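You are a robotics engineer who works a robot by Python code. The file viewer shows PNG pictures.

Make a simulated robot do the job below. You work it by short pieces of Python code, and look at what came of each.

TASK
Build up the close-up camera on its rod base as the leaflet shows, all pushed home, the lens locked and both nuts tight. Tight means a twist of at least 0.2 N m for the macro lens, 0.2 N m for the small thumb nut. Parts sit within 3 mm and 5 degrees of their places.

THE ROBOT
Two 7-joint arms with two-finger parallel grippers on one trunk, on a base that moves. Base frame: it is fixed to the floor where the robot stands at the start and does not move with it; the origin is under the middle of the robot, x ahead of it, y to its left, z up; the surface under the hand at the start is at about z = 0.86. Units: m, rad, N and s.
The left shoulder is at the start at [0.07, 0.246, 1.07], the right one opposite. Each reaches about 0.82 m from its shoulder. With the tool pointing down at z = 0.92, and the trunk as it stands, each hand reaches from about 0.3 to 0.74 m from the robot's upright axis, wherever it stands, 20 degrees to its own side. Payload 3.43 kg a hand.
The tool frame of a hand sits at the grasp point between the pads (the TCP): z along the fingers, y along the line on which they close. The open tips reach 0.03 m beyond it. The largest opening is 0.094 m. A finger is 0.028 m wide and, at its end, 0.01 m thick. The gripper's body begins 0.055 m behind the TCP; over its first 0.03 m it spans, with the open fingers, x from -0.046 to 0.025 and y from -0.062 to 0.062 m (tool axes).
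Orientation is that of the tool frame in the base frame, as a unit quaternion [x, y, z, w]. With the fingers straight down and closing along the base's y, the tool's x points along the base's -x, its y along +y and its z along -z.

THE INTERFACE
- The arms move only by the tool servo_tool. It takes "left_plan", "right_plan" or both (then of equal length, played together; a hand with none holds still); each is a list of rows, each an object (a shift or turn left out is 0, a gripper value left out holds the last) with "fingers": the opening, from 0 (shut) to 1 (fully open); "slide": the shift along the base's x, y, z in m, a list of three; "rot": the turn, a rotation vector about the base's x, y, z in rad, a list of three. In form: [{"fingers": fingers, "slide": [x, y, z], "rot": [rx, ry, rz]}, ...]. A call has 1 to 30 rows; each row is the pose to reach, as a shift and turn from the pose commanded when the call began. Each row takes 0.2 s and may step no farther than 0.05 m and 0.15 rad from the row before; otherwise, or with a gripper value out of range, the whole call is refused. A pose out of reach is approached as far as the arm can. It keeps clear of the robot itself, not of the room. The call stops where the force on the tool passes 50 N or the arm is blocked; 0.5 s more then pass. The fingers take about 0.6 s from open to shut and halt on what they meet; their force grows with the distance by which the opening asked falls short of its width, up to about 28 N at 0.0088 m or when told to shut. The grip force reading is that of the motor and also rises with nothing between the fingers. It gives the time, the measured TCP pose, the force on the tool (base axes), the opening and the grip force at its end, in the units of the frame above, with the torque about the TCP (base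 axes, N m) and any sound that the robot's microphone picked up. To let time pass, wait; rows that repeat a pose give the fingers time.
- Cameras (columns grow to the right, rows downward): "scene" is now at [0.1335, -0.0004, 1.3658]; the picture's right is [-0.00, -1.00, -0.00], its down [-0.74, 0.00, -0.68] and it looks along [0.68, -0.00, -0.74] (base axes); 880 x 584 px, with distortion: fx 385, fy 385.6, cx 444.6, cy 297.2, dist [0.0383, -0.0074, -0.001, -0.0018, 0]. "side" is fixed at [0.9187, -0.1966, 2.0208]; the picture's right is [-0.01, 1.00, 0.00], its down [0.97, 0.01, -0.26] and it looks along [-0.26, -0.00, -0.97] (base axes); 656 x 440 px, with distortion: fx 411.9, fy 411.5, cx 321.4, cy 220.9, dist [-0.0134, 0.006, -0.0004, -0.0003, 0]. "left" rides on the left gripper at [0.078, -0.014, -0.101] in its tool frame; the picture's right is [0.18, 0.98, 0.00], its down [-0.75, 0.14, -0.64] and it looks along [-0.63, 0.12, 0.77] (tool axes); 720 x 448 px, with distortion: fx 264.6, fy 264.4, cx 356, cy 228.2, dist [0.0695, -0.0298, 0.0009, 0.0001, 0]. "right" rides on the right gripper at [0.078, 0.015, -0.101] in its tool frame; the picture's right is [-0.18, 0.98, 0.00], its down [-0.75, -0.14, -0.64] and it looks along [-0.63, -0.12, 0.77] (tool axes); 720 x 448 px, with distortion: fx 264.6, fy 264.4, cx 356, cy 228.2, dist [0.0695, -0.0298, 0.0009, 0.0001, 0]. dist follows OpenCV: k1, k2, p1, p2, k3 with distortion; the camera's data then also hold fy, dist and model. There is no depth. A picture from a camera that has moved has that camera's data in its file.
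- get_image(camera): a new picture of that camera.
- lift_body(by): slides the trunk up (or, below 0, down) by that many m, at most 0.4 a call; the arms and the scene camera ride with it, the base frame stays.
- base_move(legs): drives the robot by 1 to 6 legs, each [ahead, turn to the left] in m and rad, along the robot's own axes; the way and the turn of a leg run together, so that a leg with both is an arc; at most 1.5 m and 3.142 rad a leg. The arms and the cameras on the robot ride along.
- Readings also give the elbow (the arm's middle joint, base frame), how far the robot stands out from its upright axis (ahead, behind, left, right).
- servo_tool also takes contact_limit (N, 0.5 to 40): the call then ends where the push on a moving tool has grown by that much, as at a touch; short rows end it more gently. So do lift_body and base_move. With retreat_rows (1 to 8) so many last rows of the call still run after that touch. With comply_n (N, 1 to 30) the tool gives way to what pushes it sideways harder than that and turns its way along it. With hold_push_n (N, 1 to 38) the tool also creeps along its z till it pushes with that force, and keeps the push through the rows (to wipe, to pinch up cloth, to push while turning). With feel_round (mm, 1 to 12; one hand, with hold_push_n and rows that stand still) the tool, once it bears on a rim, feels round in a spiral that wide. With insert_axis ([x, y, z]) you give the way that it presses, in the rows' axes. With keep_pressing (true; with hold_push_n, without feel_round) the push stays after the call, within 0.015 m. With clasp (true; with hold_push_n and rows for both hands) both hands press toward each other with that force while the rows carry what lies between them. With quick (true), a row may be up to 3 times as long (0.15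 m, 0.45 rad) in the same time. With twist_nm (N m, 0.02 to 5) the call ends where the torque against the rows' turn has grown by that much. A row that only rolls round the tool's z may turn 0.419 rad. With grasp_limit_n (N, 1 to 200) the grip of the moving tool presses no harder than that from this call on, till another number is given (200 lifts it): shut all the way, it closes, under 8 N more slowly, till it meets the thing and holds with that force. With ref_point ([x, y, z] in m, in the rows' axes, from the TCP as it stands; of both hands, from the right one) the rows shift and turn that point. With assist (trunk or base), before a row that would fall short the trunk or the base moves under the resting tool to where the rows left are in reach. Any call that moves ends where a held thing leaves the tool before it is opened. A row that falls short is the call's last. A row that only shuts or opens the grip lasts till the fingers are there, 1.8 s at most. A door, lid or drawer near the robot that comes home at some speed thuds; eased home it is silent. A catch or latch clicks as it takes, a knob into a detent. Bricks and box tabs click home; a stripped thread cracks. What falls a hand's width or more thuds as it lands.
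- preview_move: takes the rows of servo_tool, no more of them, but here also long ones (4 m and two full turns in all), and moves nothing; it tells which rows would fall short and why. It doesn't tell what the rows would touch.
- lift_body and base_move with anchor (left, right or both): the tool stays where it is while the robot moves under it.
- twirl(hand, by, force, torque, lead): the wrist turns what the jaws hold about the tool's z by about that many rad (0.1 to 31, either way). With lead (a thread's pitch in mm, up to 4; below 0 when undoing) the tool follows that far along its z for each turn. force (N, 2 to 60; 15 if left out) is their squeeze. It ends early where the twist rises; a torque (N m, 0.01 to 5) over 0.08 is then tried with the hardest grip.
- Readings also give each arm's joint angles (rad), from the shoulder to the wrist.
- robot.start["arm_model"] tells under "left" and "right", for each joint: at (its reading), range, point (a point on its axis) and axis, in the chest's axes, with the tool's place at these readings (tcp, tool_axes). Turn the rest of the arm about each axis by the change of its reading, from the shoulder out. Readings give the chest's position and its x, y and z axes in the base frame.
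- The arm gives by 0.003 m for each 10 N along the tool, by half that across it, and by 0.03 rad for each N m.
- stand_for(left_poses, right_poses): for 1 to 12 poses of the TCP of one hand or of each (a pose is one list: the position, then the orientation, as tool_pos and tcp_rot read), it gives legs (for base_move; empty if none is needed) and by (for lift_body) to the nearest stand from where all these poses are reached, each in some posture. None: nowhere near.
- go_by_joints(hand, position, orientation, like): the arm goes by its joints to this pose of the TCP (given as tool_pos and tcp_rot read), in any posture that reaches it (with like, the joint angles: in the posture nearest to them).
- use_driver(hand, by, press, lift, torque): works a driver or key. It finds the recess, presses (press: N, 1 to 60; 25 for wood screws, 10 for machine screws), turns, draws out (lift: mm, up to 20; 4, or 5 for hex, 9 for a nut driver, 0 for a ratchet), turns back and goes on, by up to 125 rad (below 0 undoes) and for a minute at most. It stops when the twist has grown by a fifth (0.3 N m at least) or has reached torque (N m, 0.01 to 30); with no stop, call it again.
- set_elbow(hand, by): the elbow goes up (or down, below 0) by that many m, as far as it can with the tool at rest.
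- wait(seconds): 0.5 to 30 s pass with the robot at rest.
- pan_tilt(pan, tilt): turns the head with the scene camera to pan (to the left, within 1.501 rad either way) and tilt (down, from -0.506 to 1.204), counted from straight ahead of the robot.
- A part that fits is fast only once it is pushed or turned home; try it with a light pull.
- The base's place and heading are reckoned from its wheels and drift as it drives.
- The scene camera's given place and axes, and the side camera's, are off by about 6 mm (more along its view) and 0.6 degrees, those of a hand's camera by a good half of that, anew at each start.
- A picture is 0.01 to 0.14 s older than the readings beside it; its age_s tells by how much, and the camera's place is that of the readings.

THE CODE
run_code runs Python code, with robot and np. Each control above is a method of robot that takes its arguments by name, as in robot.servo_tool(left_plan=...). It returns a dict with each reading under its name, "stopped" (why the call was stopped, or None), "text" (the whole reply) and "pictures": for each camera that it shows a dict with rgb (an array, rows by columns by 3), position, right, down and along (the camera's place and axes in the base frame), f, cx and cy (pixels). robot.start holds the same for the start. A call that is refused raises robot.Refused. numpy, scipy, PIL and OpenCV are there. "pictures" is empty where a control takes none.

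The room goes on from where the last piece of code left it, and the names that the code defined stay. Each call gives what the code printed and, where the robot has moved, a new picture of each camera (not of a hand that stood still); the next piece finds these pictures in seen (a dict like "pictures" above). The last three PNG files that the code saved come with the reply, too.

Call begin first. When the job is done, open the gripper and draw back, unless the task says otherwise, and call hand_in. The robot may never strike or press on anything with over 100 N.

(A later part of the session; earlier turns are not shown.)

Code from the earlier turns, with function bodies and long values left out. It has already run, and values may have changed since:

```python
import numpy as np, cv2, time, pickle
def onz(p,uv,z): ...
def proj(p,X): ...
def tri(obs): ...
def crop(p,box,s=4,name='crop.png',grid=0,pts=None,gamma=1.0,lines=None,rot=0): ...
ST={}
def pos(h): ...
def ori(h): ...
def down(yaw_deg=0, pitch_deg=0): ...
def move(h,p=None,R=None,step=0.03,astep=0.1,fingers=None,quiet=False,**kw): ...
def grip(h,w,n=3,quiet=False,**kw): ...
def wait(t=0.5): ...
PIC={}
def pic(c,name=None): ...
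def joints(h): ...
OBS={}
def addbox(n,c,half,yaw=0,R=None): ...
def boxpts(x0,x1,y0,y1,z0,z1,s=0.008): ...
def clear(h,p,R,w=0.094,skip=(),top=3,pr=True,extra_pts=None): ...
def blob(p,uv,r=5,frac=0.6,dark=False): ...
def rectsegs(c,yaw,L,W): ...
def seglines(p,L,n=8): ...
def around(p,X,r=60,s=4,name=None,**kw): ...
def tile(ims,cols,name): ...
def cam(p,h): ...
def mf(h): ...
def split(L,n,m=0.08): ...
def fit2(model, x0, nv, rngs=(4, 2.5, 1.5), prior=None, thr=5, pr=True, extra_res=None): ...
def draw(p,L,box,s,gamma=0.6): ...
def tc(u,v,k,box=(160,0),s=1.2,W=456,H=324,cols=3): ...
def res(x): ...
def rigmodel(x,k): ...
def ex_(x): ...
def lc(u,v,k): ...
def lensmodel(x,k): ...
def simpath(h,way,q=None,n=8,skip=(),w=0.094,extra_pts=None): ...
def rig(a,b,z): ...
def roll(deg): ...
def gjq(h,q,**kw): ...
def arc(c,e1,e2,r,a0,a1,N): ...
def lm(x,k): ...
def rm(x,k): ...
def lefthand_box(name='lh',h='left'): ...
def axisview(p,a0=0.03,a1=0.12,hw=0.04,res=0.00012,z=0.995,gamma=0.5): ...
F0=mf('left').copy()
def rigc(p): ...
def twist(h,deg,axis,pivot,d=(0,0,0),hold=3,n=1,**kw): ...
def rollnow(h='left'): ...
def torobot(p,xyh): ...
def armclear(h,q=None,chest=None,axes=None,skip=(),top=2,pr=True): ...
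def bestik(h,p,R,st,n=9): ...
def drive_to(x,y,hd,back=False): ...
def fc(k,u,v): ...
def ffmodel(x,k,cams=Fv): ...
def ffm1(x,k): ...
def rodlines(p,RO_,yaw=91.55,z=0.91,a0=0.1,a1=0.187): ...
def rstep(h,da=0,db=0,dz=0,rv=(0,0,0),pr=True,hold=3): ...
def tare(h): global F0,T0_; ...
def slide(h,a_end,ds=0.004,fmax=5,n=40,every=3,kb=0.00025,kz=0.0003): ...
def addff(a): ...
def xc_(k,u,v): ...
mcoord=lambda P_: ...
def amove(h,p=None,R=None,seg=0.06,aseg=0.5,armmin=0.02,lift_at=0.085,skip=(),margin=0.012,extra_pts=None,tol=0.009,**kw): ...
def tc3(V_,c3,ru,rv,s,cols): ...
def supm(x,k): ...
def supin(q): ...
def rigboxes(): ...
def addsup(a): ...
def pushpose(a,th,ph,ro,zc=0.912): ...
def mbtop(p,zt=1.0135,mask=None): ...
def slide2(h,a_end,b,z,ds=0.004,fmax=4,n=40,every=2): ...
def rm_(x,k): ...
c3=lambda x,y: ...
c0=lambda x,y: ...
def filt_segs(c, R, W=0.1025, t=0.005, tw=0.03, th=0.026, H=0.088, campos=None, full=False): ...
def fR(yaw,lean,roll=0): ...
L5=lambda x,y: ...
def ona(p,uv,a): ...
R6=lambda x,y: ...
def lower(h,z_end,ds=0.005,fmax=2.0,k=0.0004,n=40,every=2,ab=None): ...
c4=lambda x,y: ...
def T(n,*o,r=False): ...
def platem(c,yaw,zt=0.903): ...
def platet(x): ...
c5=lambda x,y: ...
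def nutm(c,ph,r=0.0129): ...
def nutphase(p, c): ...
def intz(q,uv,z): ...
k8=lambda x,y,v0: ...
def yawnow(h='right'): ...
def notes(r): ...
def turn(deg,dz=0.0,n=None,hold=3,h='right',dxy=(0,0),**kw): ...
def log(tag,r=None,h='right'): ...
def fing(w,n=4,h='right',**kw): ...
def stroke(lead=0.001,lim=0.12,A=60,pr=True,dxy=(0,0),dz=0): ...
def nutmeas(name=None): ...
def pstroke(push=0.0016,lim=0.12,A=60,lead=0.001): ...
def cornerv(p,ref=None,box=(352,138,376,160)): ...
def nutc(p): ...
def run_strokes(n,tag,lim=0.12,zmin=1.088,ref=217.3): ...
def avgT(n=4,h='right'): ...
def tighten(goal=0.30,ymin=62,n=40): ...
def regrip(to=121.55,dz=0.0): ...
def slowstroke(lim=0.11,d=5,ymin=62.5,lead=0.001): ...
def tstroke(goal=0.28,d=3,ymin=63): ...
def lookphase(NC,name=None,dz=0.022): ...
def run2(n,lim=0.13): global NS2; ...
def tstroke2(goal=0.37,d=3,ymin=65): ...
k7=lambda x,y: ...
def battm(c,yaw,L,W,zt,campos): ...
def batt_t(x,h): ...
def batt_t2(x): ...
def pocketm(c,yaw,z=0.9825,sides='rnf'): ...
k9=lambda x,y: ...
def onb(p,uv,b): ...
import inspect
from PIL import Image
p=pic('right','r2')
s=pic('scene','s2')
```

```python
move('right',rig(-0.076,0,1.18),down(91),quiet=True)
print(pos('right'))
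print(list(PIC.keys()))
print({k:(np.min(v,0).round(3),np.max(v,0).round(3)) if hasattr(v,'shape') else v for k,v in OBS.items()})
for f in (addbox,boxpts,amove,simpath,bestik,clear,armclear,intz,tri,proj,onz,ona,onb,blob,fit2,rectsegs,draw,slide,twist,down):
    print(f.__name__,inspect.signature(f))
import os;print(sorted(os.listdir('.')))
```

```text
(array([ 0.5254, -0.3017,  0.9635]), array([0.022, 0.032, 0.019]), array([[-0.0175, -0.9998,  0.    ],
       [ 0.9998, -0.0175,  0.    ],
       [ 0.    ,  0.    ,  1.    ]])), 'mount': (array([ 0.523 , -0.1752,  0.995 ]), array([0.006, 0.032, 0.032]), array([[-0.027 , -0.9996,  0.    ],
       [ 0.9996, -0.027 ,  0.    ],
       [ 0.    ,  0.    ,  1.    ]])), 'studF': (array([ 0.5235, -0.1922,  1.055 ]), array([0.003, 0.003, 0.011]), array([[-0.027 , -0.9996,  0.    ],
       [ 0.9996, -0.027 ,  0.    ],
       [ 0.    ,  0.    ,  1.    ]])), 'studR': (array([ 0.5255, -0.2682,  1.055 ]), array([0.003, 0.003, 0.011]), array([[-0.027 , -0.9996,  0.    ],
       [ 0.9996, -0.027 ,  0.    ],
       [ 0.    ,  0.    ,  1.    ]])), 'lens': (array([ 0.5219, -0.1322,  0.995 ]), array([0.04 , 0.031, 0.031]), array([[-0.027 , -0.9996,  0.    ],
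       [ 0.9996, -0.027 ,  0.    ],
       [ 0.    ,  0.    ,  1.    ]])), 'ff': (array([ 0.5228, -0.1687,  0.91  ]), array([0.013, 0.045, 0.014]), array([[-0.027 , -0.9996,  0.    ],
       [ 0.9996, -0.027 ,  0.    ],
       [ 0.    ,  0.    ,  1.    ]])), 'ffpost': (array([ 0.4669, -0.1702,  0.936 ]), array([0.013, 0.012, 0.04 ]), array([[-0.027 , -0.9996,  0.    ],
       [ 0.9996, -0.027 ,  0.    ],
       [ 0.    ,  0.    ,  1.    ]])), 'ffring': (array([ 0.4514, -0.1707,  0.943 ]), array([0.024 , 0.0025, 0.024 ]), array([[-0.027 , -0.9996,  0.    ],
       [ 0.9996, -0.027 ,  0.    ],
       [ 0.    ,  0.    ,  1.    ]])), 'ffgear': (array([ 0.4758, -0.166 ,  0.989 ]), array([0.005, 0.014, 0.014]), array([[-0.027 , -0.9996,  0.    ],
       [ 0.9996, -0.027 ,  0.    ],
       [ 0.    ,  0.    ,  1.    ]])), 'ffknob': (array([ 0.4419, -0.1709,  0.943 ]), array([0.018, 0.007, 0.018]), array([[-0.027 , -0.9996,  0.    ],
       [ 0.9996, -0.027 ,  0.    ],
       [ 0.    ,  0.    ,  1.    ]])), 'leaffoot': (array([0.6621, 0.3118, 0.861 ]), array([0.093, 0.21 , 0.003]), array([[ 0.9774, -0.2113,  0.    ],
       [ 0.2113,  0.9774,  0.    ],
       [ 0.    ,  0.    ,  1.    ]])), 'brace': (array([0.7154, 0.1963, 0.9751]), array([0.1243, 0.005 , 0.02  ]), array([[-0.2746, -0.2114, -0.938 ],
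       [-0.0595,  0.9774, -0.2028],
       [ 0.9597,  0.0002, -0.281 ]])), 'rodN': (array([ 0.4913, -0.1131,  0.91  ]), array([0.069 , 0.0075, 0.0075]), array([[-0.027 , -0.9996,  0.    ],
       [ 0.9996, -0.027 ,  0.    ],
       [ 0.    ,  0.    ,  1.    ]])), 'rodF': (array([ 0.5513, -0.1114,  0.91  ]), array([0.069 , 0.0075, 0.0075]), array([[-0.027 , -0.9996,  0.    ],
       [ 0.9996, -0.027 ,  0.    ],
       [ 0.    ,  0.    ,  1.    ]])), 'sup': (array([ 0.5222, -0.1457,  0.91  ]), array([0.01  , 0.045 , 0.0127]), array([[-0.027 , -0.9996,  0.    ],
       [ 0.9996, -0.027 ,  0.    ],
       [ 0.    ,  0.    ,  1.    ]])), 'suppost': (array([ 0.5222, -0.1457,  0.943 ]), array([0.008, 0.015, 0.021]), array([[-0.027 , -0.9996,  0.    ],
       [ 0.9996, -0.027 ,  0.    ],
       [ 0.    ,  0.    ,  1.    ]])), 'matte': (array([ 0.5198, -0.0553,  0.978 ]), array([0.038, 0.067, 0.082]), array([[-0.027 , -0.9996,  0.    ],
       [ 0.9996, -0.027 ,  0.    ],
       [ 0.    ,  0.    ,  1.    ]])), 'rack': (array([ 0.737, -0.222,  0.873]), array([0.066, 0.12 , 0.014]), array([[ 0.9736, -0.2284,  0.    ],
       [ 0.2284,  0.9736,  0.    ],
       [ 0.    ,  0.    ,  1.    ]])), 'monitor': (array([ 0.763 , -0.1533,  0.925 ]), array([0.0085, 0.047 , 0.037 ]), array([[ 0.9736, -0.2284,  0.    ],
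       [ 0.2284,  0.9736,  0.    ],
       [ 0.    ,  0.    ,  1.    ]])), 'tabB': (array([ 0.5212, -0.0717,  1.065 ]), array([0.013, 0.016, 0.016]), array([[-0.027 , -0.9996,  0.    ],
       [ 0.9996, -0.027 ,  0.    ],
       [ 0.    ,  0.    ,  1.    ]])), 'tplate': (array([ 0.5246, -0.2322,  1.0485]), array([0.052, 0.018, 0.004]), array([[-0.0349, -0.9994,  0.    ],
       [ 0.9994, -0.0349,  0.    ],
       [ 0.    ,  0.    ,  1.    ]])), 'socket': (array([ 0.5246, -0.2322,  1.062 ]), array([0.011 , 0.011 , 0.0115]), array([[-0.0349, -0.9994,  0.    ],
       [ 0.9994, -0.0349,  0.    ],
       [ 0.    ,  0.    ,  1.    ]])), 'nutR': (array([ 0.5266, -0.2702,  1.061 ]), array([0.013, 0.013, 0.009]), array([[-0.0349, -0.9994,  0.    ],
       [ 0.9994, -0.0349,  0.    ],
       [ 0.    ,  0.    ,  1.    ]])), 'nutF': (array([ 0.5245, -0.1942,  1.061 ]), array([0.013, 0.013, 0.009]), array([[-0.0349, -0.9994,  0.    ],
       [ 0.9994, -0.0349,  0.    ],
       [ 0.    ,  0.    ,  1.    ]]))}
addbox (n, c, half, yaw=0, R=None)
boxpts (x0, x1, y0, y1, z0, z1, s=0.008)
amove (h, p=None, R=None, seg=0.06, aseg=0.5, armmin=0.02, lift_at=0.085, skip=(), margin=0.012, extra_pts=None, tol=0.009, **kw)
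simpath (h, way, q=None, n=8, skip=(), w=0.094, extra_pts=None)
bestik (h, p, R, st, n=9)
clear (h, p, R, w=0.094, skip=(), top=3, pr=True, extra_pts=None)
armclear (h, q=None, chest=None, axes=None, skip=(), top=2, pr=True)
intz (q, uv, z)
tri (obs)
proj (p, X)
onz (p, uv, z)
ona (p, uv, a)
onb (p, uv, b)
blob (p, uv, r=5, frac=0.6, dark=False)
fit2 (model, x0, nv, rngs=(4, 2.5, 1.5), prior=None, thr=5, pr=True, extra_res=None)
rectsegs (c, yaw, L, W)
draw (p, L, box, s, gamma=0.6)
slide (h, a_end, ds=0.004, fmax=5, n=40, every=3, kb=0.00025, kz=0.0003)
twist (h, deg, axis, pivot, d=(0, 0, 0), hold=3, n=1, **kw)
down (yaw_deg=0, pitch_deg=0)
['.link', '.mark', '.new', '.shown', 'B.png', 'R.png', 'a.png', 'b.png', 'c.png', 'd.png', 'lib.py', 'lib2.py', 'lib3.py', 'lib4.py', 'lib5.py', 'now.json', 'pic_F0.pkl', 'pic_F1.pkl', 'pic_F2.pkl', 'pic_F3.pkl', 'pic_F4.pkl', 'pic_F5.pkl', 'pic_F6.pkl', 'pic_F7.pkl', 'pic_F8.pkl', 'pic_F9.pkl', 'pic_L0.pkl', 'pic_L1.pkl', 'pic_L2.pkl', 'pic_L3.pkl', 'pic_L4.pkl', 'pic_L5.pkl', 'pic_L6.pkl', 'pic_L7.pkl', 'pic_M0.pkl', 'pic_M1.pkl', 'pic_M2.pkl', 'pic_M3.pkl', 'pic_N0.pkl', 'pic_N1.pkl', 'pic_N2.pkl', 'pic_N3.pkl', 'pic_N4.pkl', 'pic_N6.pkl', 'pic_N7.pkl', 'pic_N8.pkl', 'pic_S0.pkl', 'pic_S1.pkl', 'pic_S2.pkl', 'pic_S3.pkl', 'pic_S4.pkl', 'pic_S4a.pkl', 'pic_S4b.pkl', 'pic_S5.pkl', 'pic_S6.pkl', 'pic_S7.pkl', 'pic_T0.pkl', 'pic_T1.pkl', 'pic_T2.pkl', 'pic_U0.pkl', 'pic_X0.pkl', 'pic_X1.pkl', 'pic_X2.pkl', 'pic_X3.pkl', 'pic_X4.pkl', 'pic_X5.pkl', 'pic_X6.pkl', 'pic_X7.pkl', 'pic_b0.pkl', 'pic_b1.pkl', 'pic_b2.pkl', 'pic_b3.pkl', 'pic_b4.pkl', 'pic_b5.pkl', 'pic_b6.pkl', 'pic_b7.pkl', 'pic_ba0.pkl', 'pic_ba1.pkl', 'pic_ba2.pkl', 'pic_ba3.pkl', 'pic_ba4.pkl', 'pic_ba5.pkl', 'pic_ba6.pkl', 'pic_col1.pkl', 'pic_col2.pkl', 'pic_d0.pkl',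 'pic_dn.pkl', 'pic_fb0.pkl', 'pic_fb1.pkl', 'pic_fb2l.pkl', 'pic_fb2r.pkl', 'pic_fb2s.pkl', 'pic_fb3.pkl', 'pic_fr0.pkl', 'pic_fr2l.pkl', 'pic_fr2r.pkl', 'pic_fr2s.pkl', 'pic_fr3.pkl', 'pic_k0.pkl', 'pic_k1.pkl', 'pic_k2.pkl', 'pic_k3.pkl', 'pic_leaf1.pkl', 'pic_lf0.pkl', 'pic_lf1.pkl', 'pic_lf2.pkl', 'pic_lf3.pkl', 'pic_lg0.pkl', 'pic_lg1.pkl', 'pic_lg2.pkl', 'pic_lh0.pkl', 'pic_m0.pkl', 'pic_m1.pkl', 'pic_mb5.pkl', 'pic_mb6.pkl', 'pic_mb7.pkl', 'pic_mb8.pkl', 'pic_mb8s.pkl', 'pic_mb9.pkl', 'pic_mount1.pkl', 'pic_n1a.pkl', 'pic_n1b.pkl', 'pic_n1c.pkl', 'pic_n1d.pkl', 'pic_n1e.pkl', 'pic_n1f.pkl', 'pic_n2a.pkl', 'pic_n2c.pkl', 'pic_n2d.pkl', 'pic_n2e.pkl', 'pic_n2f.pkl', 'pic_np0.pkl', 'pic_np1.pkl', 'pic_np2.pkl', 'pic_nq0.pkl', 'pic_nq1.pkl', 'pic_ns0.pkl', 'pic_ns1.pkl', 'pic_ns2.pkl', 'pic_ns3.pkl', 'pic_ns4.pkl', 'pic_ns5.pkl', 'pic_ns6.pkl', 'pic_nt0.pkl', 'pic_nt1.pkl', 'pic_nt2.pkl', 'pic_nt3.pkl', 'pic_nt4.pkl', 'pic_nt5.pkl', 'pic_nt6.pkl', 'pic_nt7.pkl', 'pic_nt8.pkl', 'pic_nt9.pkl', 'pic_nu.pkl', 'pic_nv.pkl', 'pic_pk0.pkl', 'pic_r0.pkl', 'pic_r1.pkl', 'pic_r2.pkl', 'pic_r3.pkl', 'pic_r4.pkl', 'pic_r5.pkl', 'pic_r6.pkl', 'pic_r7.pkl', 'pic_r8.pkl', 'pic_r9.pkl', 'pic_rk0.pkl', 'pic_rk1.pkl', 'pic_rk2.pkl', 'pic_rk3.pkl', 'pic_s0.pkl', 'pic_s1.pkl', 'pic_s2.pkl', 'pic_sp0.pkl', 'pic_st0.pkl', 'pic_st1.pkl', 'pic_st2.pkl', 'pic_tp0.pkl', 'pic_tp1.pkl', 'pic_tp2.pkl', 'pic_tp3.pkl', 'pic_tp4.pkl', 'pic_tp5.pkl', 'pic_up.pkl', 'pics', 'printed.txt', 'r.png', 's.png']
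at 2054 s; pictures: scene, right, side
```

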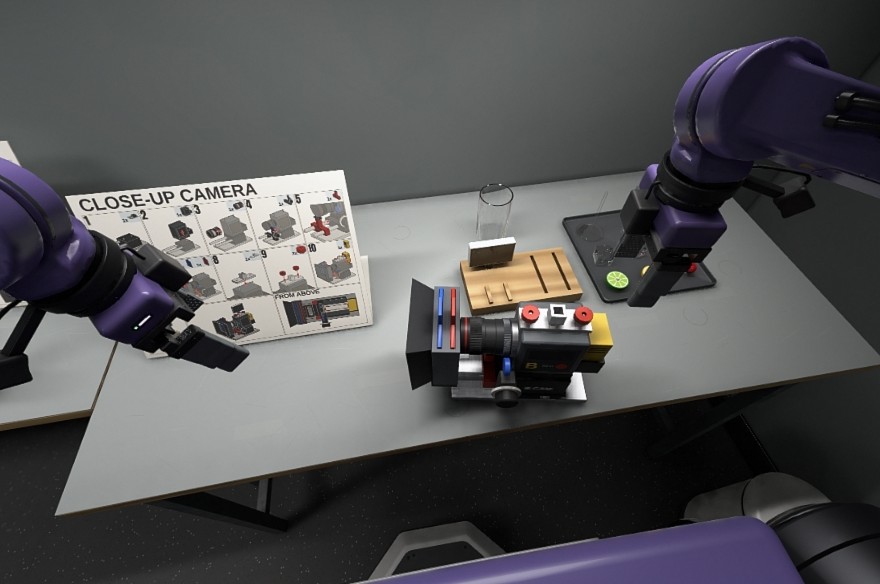

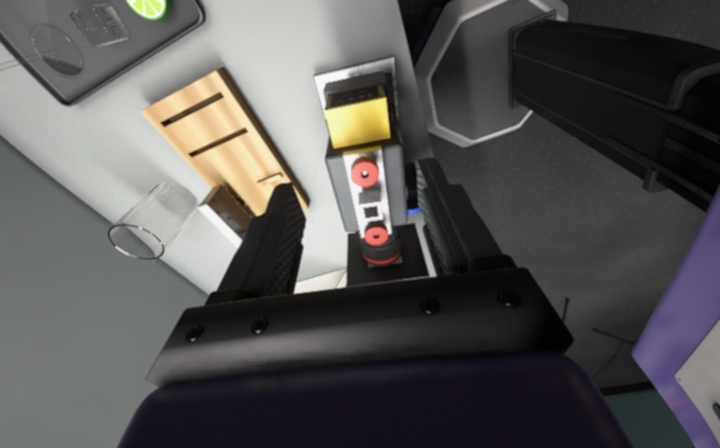

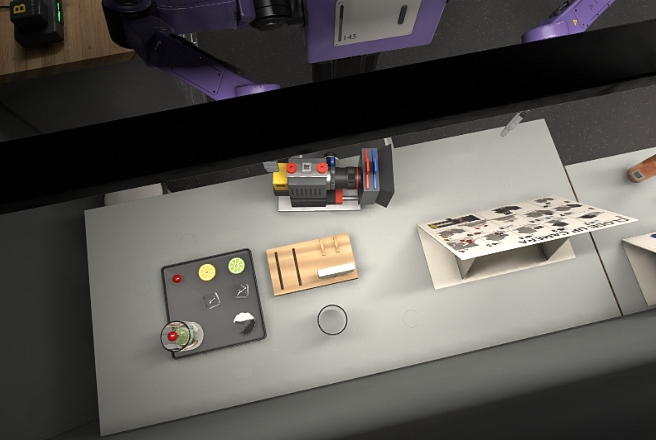

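```python
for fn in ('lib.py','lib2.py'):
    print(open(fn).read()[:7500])
ims=[]
for k in ('lf0','lf1','lf2','lf3','lg0','lg1','lg2','lh0','leaf1'):
    if k in PIC: ims.append(Image.fromarray(PIC[k]['rgb']).resize((540,336))); print(k)
tile(ims,3,'a.png')
```

```text
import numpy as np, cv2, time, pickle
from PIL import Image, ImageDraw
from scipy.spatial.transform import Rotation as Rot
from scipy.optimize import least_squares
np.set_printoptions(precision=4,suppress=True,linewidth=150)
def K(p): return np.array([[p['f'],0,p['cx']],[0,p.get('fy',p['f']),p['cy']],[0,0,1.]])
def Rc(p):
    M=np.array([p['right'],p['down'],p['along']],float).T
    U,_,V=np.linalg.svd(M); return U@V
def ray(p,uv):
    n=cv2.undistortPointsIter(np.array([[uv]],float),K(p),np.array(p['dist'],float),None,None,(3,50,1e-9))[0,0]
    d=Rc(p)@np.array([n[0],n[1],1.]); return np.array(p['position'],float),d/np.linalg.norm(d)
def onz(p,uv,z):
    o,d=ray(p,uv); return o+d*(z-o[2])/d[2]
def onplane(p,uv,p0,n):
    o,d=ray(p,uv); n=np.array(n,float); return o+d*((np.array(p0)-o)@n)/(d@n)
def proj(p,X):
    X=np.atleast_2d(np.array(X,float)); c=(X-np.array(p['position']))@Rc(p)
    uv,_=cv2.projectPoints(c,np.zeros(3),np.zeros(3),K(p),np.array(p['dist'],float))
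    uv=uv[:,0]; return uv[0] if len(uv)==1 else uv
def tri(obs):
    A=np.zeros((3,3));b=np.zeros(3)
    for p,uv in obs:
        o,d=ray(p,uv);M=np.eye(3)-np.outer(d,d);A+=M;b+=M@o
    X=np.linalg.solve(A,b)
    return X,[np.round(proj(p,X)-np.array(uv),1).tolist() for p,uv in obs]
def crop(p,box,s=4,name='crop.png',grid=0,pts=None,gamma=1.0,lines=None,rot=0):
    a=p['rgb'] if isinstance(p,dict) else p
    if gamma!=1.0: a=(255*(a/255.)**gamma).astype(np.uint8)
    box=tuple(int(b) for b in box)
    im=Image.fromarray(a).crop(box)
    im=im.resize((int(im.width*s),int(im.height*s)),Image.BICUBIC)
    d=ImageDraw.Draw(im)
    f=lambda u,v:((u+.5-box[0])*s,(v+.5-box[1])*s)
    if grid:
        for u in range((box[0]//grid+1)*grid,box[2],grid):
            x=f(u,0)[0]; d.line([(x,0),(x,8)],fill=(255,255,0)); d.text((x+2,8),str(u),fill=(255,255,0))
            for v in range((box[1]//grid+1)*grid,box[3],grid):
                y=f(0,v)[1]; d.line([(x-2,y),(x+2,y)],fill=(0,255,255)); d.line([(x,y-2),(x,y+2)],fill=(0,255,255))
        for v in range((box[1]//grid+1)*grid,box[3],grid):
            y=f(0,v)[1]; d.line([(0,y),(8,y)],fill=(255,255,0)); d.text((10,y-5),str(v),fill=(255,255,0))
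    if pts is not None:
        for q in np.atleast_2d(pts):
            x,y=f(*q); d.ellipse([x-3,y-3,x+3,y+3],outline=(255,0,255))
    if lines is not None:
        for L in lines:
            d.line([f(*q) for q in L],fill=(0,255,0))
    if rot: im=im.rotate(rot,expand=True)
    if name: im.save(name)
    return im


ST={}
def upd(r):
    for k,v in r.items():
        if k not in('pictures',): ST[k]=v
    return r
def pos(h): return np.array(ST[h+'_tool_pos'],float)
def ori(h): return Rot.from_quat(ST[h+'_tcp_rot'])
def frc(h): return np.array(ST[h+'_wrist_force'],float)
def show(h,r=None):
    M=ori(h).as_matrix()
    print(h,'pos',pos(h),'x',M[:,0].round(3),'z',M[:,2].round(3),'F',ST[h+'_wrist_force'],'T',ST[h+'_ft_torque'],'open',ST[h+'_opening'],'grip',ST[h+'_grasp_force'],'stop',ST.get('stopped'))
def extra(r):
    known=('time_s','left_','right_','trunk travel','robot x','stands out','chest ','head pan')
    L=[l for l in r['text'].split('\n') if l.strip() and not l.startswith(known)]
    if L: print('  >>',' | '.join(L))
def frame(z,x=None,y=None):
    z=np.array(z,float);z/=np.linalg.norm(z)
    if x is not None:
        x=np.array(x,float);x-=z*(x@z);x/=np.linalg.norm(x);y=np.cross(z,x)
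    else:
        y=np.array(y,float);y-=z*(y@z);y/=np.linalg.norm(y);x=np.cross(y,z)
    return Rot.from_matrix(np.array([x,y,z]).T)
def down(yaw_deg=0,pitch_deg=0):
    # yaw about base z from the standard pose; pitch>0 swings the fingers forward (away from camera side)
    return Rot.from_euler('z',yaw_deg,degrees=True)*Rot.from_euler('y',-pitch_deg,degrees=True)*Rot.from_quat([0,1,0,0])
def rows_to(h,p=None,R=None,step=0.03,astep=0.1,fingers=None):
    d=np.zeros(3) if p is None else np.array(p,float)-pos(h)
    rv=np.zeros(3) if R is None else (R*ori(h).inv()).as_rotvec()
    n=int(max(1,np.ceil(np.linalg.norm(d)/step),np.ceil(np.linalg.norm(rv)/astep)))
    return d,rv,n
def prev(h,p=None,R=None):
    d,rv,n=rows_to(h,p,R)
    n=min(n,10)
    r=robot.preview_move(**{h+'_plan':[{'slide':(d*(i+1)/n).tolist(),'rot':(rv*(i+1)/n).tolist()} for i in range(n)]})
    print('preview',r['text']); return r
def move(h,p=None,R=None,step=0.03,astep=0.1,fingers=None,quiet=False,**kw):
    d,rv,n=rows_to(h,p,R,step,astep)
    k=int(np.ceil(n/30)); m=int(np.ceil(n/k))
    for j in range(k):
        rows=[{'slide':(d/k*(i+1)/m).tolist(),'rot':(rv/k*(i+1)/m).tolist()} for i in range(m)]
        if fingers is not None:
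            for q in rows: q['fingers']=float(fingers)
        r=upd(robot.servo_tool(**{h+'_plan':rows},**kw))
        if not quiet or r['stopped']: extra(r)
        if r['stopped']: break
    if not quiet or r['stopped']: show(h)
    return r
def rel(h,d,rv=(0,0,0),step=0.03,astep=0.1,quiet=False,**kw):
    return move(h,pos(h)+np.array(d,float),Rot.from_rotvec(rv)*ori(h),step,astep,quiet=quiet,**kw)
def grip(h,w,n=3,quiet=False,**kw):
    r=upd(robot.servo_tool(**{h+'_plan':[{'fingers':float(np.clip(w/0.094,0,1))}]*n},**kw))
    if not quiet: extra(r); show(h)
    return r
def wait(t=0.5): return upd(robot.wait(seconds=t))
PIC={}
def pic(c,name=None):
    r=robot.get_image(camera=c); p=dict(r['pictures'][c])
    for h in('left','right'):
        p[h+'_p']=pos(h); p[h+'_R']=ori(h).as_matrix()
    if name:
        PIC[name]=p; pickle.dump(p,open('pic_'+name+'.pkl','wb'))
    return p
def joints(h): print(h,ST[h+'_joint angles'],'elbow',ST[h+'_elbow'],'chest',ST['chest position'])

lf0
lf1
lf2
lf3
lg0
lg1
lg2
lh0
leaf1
at 2054 s; pictures: a.png
```

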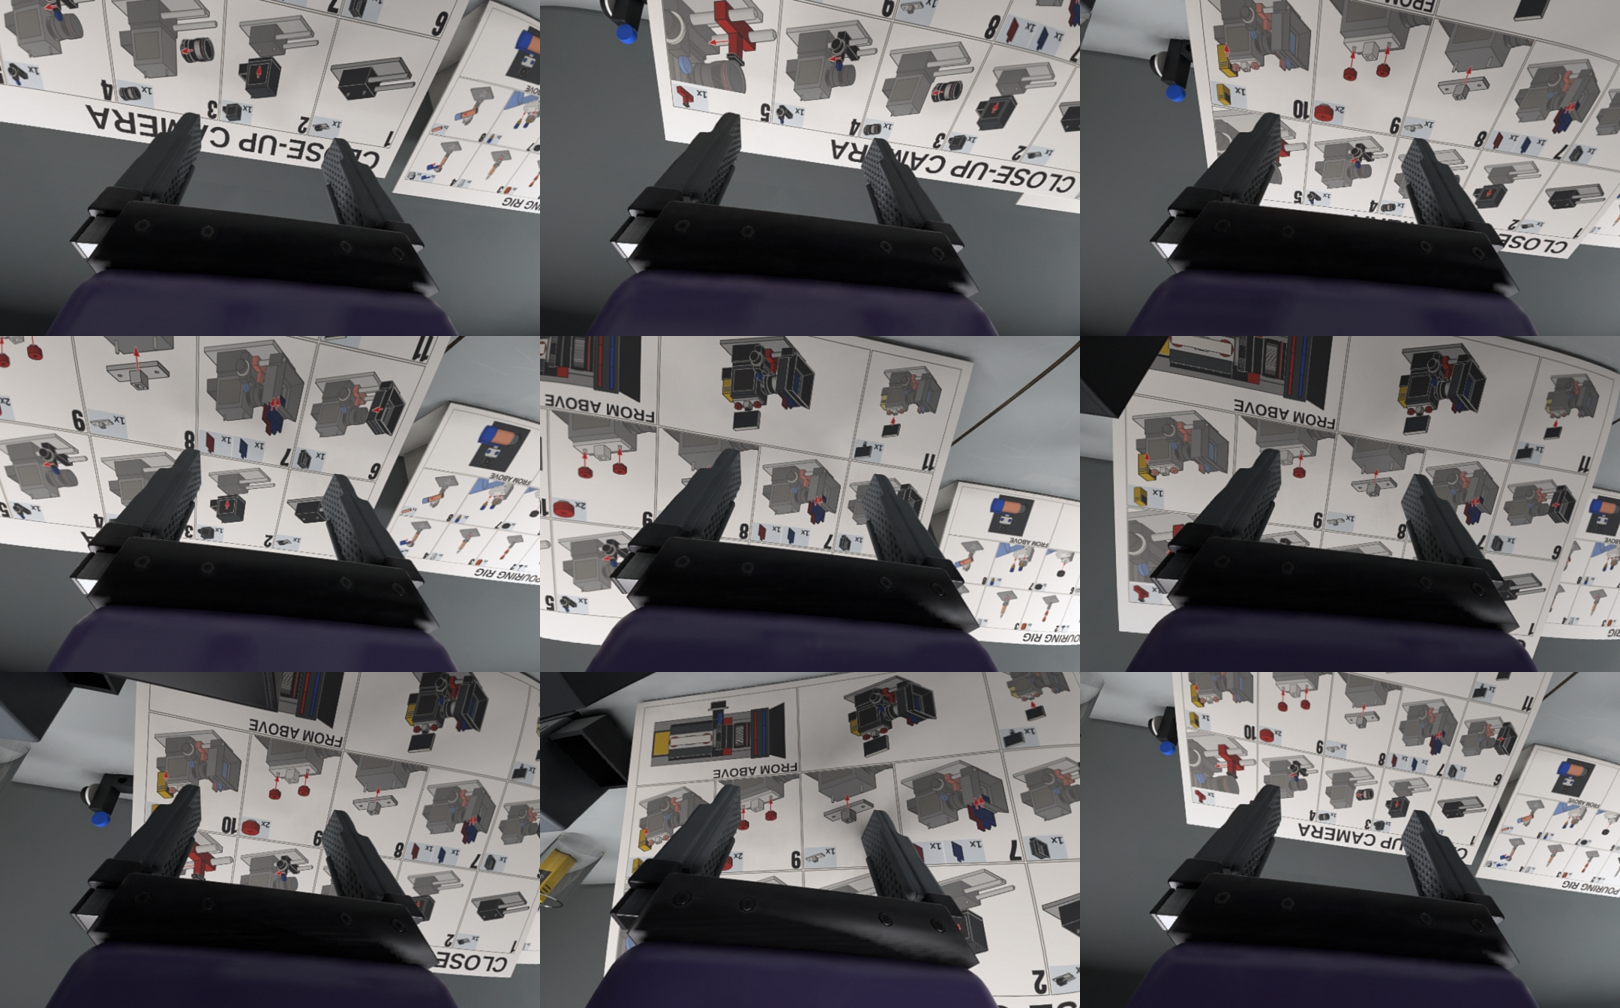

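```python
a=crop(PIC['lg0'],(420,10,560,190),s=5,name=None,rot=180,gamma=0.7)
b=crop(PIC['lg0'],(220,0,390,140),s=6,name=None,rot=180,gamma=0.6)
c=crop(PIC['lh0'],(120,20,350,150),s=6,name=None,rot=180,gamma=0.7)
W=Image.new('RGB',(a.width+b.width,max(a.height,b.height)));W.paste(a,(0,0));W.paste(b,(a.width,0));W.save('a.png');c.save('b.png')
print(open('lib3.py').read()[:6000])
```

```text
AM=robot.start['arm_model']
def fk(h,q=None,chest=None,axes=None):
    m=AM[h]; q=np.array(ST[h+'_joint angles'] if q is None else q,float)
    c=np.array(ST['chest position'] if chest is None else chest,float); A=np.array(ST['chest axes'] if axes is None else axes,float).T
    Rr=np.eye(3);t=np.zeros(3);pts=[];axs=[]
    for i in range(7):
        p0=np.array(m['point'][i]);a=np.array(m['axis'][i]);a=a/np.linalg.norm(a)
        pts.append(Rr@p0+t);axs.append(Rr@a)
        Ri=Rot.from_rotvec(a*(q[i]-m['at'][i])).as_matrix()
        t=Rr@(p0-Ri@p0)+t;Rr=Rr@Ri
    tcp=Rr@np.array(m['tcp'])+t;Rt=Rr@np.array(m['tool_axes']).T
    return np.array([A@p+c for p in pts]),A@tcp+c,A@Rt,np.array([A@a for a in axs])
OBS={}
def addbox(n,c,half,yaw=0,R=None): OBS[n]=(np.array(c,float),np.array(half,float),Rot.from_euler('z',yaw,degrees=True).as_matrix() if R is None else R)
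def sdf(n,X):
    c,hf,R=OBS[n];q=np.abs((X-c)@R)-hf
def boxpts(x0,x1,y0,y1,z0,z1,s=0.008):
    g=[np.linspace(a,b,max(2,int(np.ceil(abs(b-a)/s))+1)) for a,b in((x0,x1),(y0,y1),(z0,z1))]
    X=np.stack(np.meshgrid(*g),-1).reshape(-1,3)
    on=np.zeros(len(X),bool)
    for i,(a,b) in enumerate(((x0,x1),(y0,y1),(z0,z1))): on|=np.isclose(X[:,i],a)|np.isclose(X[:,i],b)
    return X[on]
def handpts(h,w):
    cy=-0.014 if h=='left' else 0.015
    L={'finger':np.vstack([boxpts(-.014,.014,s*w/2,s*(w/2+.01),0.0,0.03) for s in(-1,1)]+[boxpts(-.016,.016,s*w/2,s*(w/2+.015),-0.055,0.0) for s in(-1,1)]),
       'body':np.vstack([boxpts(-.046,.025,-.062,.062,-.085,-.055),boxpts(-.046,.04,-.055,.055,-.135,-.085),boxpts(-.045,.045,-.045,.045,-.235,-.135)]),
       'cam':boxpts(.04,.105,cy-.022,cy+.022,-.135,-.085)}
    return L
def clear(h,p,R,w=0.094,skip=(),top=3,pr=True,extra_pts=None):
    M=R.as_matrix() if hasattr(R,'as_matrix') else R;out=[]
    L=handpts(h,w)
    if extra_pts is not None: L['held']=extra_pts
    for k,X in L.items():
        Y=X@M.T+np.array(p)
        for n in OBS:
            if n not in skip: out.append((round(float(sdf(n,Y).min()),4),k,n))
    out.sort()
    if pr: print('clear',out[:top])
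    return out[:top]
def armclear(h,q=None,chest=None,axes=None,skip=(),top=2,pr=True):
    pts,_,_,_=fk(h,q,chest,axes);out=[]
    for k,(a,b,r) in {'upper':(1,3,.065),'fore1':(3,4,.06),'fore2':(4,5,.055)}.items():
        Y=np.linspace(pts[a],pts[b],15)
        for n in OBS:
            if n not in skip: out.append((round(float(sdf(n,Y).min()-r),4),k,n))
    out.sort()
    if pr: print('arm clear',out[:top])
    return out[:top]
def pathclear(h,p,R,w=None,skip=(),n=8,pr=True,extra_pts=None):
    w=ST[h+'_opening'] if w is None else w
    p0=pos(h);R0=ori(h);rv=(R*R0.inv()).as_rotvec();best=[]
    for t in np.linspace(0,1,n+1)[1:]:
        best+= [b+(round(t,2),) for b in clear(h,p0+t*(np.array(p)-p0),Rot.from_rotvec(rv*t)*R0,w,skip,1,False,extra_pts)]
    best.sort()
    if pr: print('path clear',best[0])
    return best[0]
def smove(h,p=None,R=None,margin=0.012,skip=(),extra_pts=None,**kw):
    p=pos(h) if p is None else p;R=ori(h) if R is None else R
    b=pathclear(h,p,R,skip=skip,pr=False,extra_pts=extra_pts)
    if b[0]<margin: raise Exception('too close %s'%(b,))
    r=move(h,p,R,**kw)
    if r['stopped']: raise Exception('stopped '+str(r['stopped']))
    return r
at 2054 s; pictures: a.png, b.png
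```

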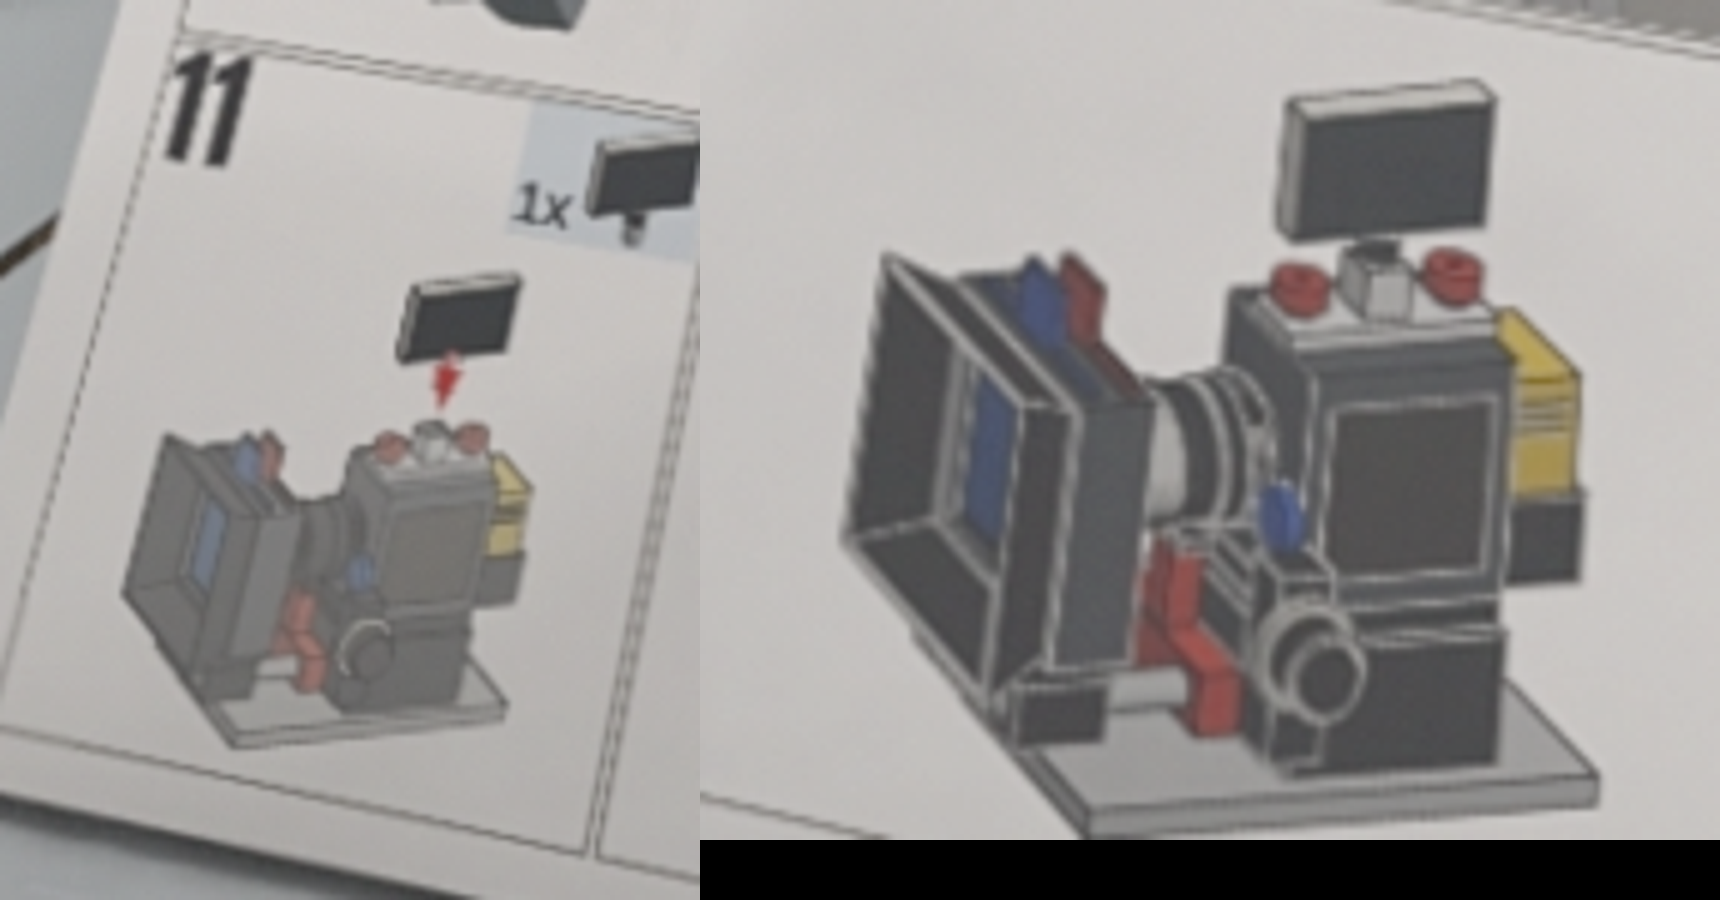

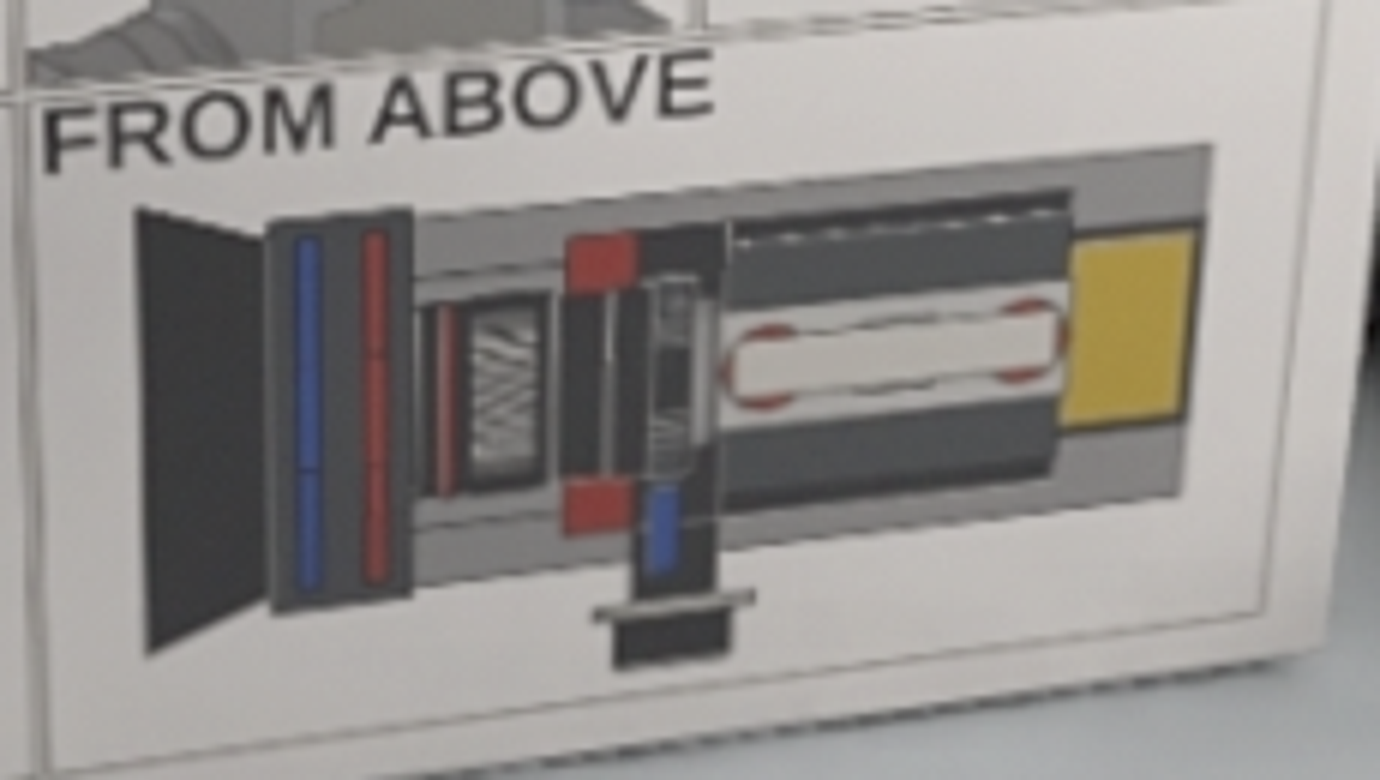

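```python
addbox('battery',rig(-0.0735,0,0.992),(0.02,0.029,0.042),91.0)
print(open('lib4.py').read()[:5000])
M0=np.array([0.763,-0.1533,0.965])
for z in (1.10,1.02,0.955):
    d=np.array([M0[0],M0[1],z])-pos('right'); rv=(down(103.2)*ori('right').inv()).as_rotvec()
    r=robot.preview_move(right_plan=[{'slide':[d[0],d[1],0],'rot':rv.tolist()},{'slide':d.tolist(),'rot':rv.tolist()}])
    print(z,r['text'])
clear('right',M0,down(103.2),w=0.04,skip=('monitor',))
joints('right')
```

```text
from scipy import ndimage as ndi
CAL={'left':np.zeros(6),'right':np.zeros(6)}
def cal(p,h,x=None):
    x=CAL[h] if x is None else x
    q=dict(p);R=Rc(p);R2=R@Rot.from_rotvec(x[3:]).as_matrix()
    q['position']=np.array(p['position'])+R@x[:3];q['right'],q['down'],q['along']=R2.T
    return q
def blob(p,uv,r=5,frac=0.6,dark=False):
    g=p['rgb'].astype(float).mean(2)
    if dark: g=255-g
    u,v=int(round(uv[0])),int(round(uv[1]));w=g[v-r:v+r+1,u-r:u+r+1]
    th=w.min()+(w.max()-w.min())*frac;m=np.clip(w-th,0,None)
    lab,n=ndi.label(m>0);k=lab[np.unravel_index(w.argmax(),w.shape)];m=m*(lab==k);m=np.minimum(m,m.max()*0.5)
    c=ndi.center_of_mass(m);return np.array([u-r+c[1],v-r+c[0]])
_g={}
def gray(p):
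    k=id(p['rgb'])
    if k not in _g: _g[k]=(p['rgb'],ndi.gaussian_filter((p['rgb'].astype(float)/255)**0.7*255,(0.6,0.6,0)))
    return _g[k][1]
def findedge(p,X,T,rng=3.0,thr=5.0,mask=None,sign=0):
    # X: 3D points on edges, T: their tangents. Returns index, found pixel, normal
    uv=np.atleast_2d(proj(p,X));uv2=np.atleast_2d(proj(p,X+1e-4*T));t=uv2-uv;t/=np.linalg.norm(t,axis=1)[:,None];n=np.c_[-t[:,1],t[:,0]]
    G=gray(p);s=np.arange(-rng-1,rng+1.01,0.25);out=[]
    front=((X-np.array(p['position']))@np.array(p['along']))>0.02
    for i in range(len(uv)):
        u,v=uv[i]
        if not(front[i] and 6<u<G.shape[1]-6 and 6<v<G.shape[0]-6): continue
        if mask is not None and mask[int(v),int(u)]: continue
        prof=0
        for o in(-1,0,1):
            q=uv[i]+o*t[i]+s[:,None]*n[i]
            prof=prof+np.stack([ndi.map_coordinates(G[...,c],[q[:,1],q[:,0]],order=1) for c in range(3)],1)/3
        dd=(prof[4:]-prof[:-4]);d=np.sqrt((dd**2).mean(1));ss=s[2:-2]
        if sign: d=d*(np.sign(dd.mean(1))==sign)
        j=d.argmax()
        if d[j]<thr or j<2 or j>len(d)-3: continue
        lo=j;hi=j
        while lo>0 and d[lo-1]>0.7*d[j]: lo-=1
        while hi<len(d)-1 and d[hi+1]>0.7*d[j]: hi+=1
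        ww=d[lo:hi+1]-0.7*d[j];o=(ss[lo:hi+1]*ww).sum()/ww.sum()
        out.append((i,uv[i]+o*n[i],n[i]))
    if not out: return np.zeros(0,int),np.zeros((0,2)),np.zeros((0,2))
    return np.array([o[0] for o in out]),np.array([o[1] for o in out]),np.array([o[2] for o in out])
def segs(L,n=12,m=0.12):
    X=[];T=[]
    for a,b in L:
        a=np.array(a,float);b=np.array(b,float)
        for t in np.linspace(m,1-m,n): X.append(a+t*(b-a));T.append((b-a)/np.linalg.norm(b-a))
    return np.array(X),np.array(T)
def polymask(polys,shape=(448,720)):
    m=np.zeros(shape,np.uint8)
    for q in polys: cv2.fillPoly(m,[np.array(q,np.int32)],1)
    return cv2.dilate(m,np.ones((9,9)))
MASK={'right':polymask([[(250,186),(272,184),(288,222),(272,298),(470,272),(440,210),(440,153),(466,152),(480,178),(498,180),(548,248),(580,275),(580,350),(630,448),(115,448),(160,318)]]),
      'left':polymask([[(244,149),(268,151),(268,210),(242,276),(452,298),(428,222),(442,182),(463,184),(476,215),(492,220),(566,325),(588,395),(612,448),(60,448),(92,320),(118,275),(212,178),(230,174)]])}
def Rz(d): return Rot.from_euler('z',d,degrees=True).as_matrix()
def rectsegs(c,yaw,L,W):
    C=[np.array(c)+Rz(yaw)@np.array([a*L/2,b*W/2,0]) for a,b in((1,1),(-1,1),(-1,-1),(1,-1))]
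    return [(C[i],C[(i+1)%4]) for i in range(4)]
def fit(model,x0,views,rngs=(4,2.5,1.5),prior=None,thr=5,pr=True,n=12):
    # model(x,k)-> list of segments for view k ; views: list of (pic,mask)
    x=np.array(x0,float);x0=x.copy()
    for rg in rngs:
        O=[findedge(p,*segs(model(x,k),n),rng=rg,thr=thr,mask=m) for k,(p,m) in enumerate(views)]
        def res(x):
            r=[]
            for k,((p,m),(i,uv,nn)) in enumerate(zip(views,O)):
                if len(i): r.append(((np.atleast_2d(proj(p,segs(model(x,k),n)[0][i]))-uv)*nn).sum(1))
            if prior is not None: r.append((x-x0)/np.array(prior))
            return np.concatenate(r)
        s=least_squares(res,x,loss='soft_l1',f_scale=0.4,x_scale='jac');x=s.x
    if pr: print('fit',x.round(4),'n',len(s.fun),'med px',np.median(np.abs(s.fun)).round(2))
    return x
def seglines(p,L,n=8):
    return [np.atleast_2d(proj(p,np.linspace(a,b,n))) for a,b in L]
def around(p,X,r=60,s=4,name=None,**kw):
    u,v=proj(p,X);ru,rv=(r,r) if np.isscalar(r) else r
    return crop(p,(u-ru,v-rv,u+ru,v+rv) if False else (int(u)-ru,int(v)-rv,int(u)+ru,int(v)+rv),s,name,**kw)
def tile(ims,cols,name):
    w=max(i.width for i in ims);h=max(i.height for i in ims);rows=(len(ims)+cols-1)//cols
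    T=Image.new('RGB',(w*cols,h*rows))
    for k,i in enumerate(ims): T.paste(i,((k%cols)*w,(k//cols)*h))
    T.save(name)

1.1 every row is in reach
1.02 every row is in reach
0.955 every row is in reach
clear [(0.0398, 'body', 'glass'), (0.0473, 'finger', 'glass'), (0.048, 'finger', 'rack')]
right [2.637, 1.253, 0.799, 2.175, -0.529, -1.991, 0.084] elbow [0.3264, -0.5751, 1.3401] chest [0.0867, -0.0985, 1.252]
at 2054 s; pictures: scene, side
```

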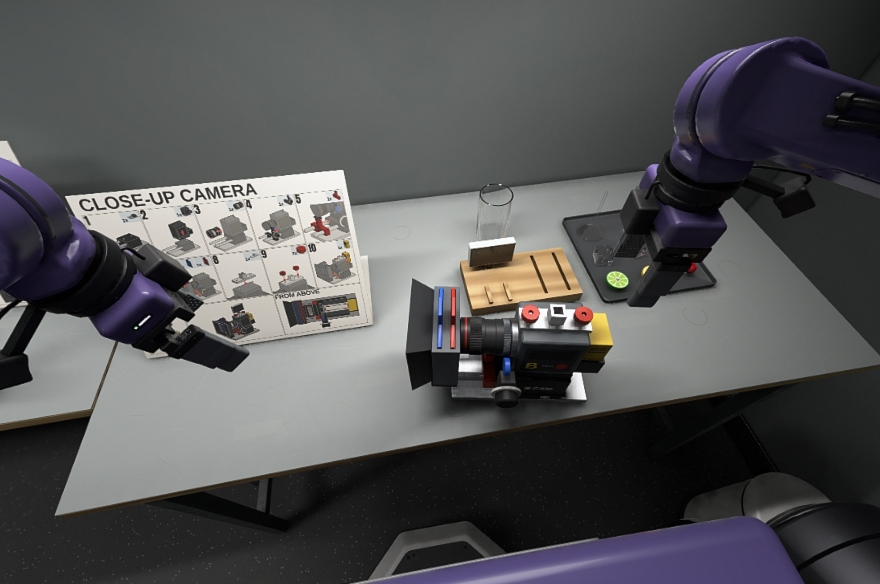

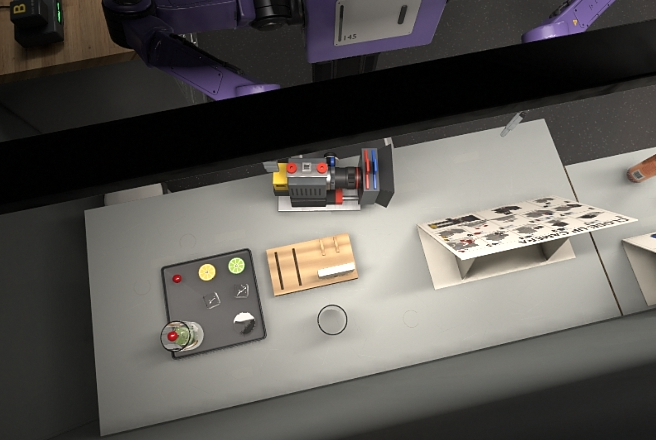

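```python
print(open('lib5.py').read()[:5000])
grip('right',0.06,quiet=True)
ims=[]
for k,(a,b,z) in enumerate([(-0.002,-0.001,1.175),(-0.002,-0.001,1.125),(-0.03,-0.001,1.125)]):
    amove('right',rig(a,b,z),down(91))
    wait(0.5)
    p=pic('right','so%d'%k); q=cam(p,'right')
    print(rigc(pos('right')),yawnow('right') if True else '')
    L=rectsegs(rig(-0.002,-0.001,1.073),91,0.0216,0.0216)+rectsegs(rig(-0.002,-0.001,1.073),91,0.0138,0.0138)
    ims.append(around(q,rig(-0.002,-0.001,1.073),r=35,s=8,lines=seglines(q,L)))
tile(ims,3,'a.png')
```

```text
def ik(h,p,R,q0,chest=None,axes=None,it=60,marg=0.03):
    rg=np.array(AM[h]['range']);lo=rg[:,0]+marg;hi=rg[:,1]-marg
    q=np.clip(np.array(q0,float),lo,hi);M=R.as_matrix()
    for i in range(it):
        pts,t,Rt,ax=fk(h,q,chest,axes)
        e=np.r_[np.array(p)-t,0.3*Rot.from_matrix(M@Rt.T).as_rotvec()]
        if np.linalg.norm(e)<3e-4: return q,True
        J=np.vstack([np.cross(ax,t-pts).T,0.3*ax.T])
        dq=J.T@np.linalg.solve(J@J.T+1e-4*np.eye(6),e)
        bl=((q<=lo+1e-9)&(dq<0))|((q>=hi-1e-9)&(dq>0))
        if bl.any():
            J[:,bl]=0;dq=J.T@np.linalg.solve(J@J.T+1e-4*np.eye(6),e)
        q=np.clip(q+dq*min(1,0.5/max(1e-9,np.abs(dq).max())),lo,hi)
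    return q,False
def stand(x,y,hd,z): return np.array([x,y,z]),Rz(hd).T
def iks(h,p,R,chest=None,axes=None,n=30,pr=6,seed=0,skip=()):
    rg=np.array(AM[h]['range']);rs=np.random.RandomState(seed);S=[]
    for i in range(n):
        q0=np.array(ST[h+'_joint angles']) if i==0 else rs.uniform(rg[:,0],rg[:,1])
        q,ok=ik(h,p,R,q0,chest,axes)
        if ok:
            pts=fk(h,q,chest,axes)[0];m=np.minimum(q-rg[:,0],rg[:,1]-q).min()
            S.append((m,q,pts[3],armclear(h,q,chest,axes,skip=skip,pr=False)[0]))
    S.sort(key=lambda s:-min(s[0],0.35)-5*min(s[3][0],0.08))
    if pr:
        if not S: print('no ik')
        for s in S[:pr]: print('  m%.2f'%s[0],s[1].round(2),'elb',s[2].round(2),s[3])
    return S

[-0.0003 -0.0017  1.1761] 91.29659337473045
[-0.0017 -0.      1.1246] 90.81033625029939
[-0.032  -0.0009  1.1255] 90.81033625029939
at 2061 s; pictures: scene, right, side, a.png
```

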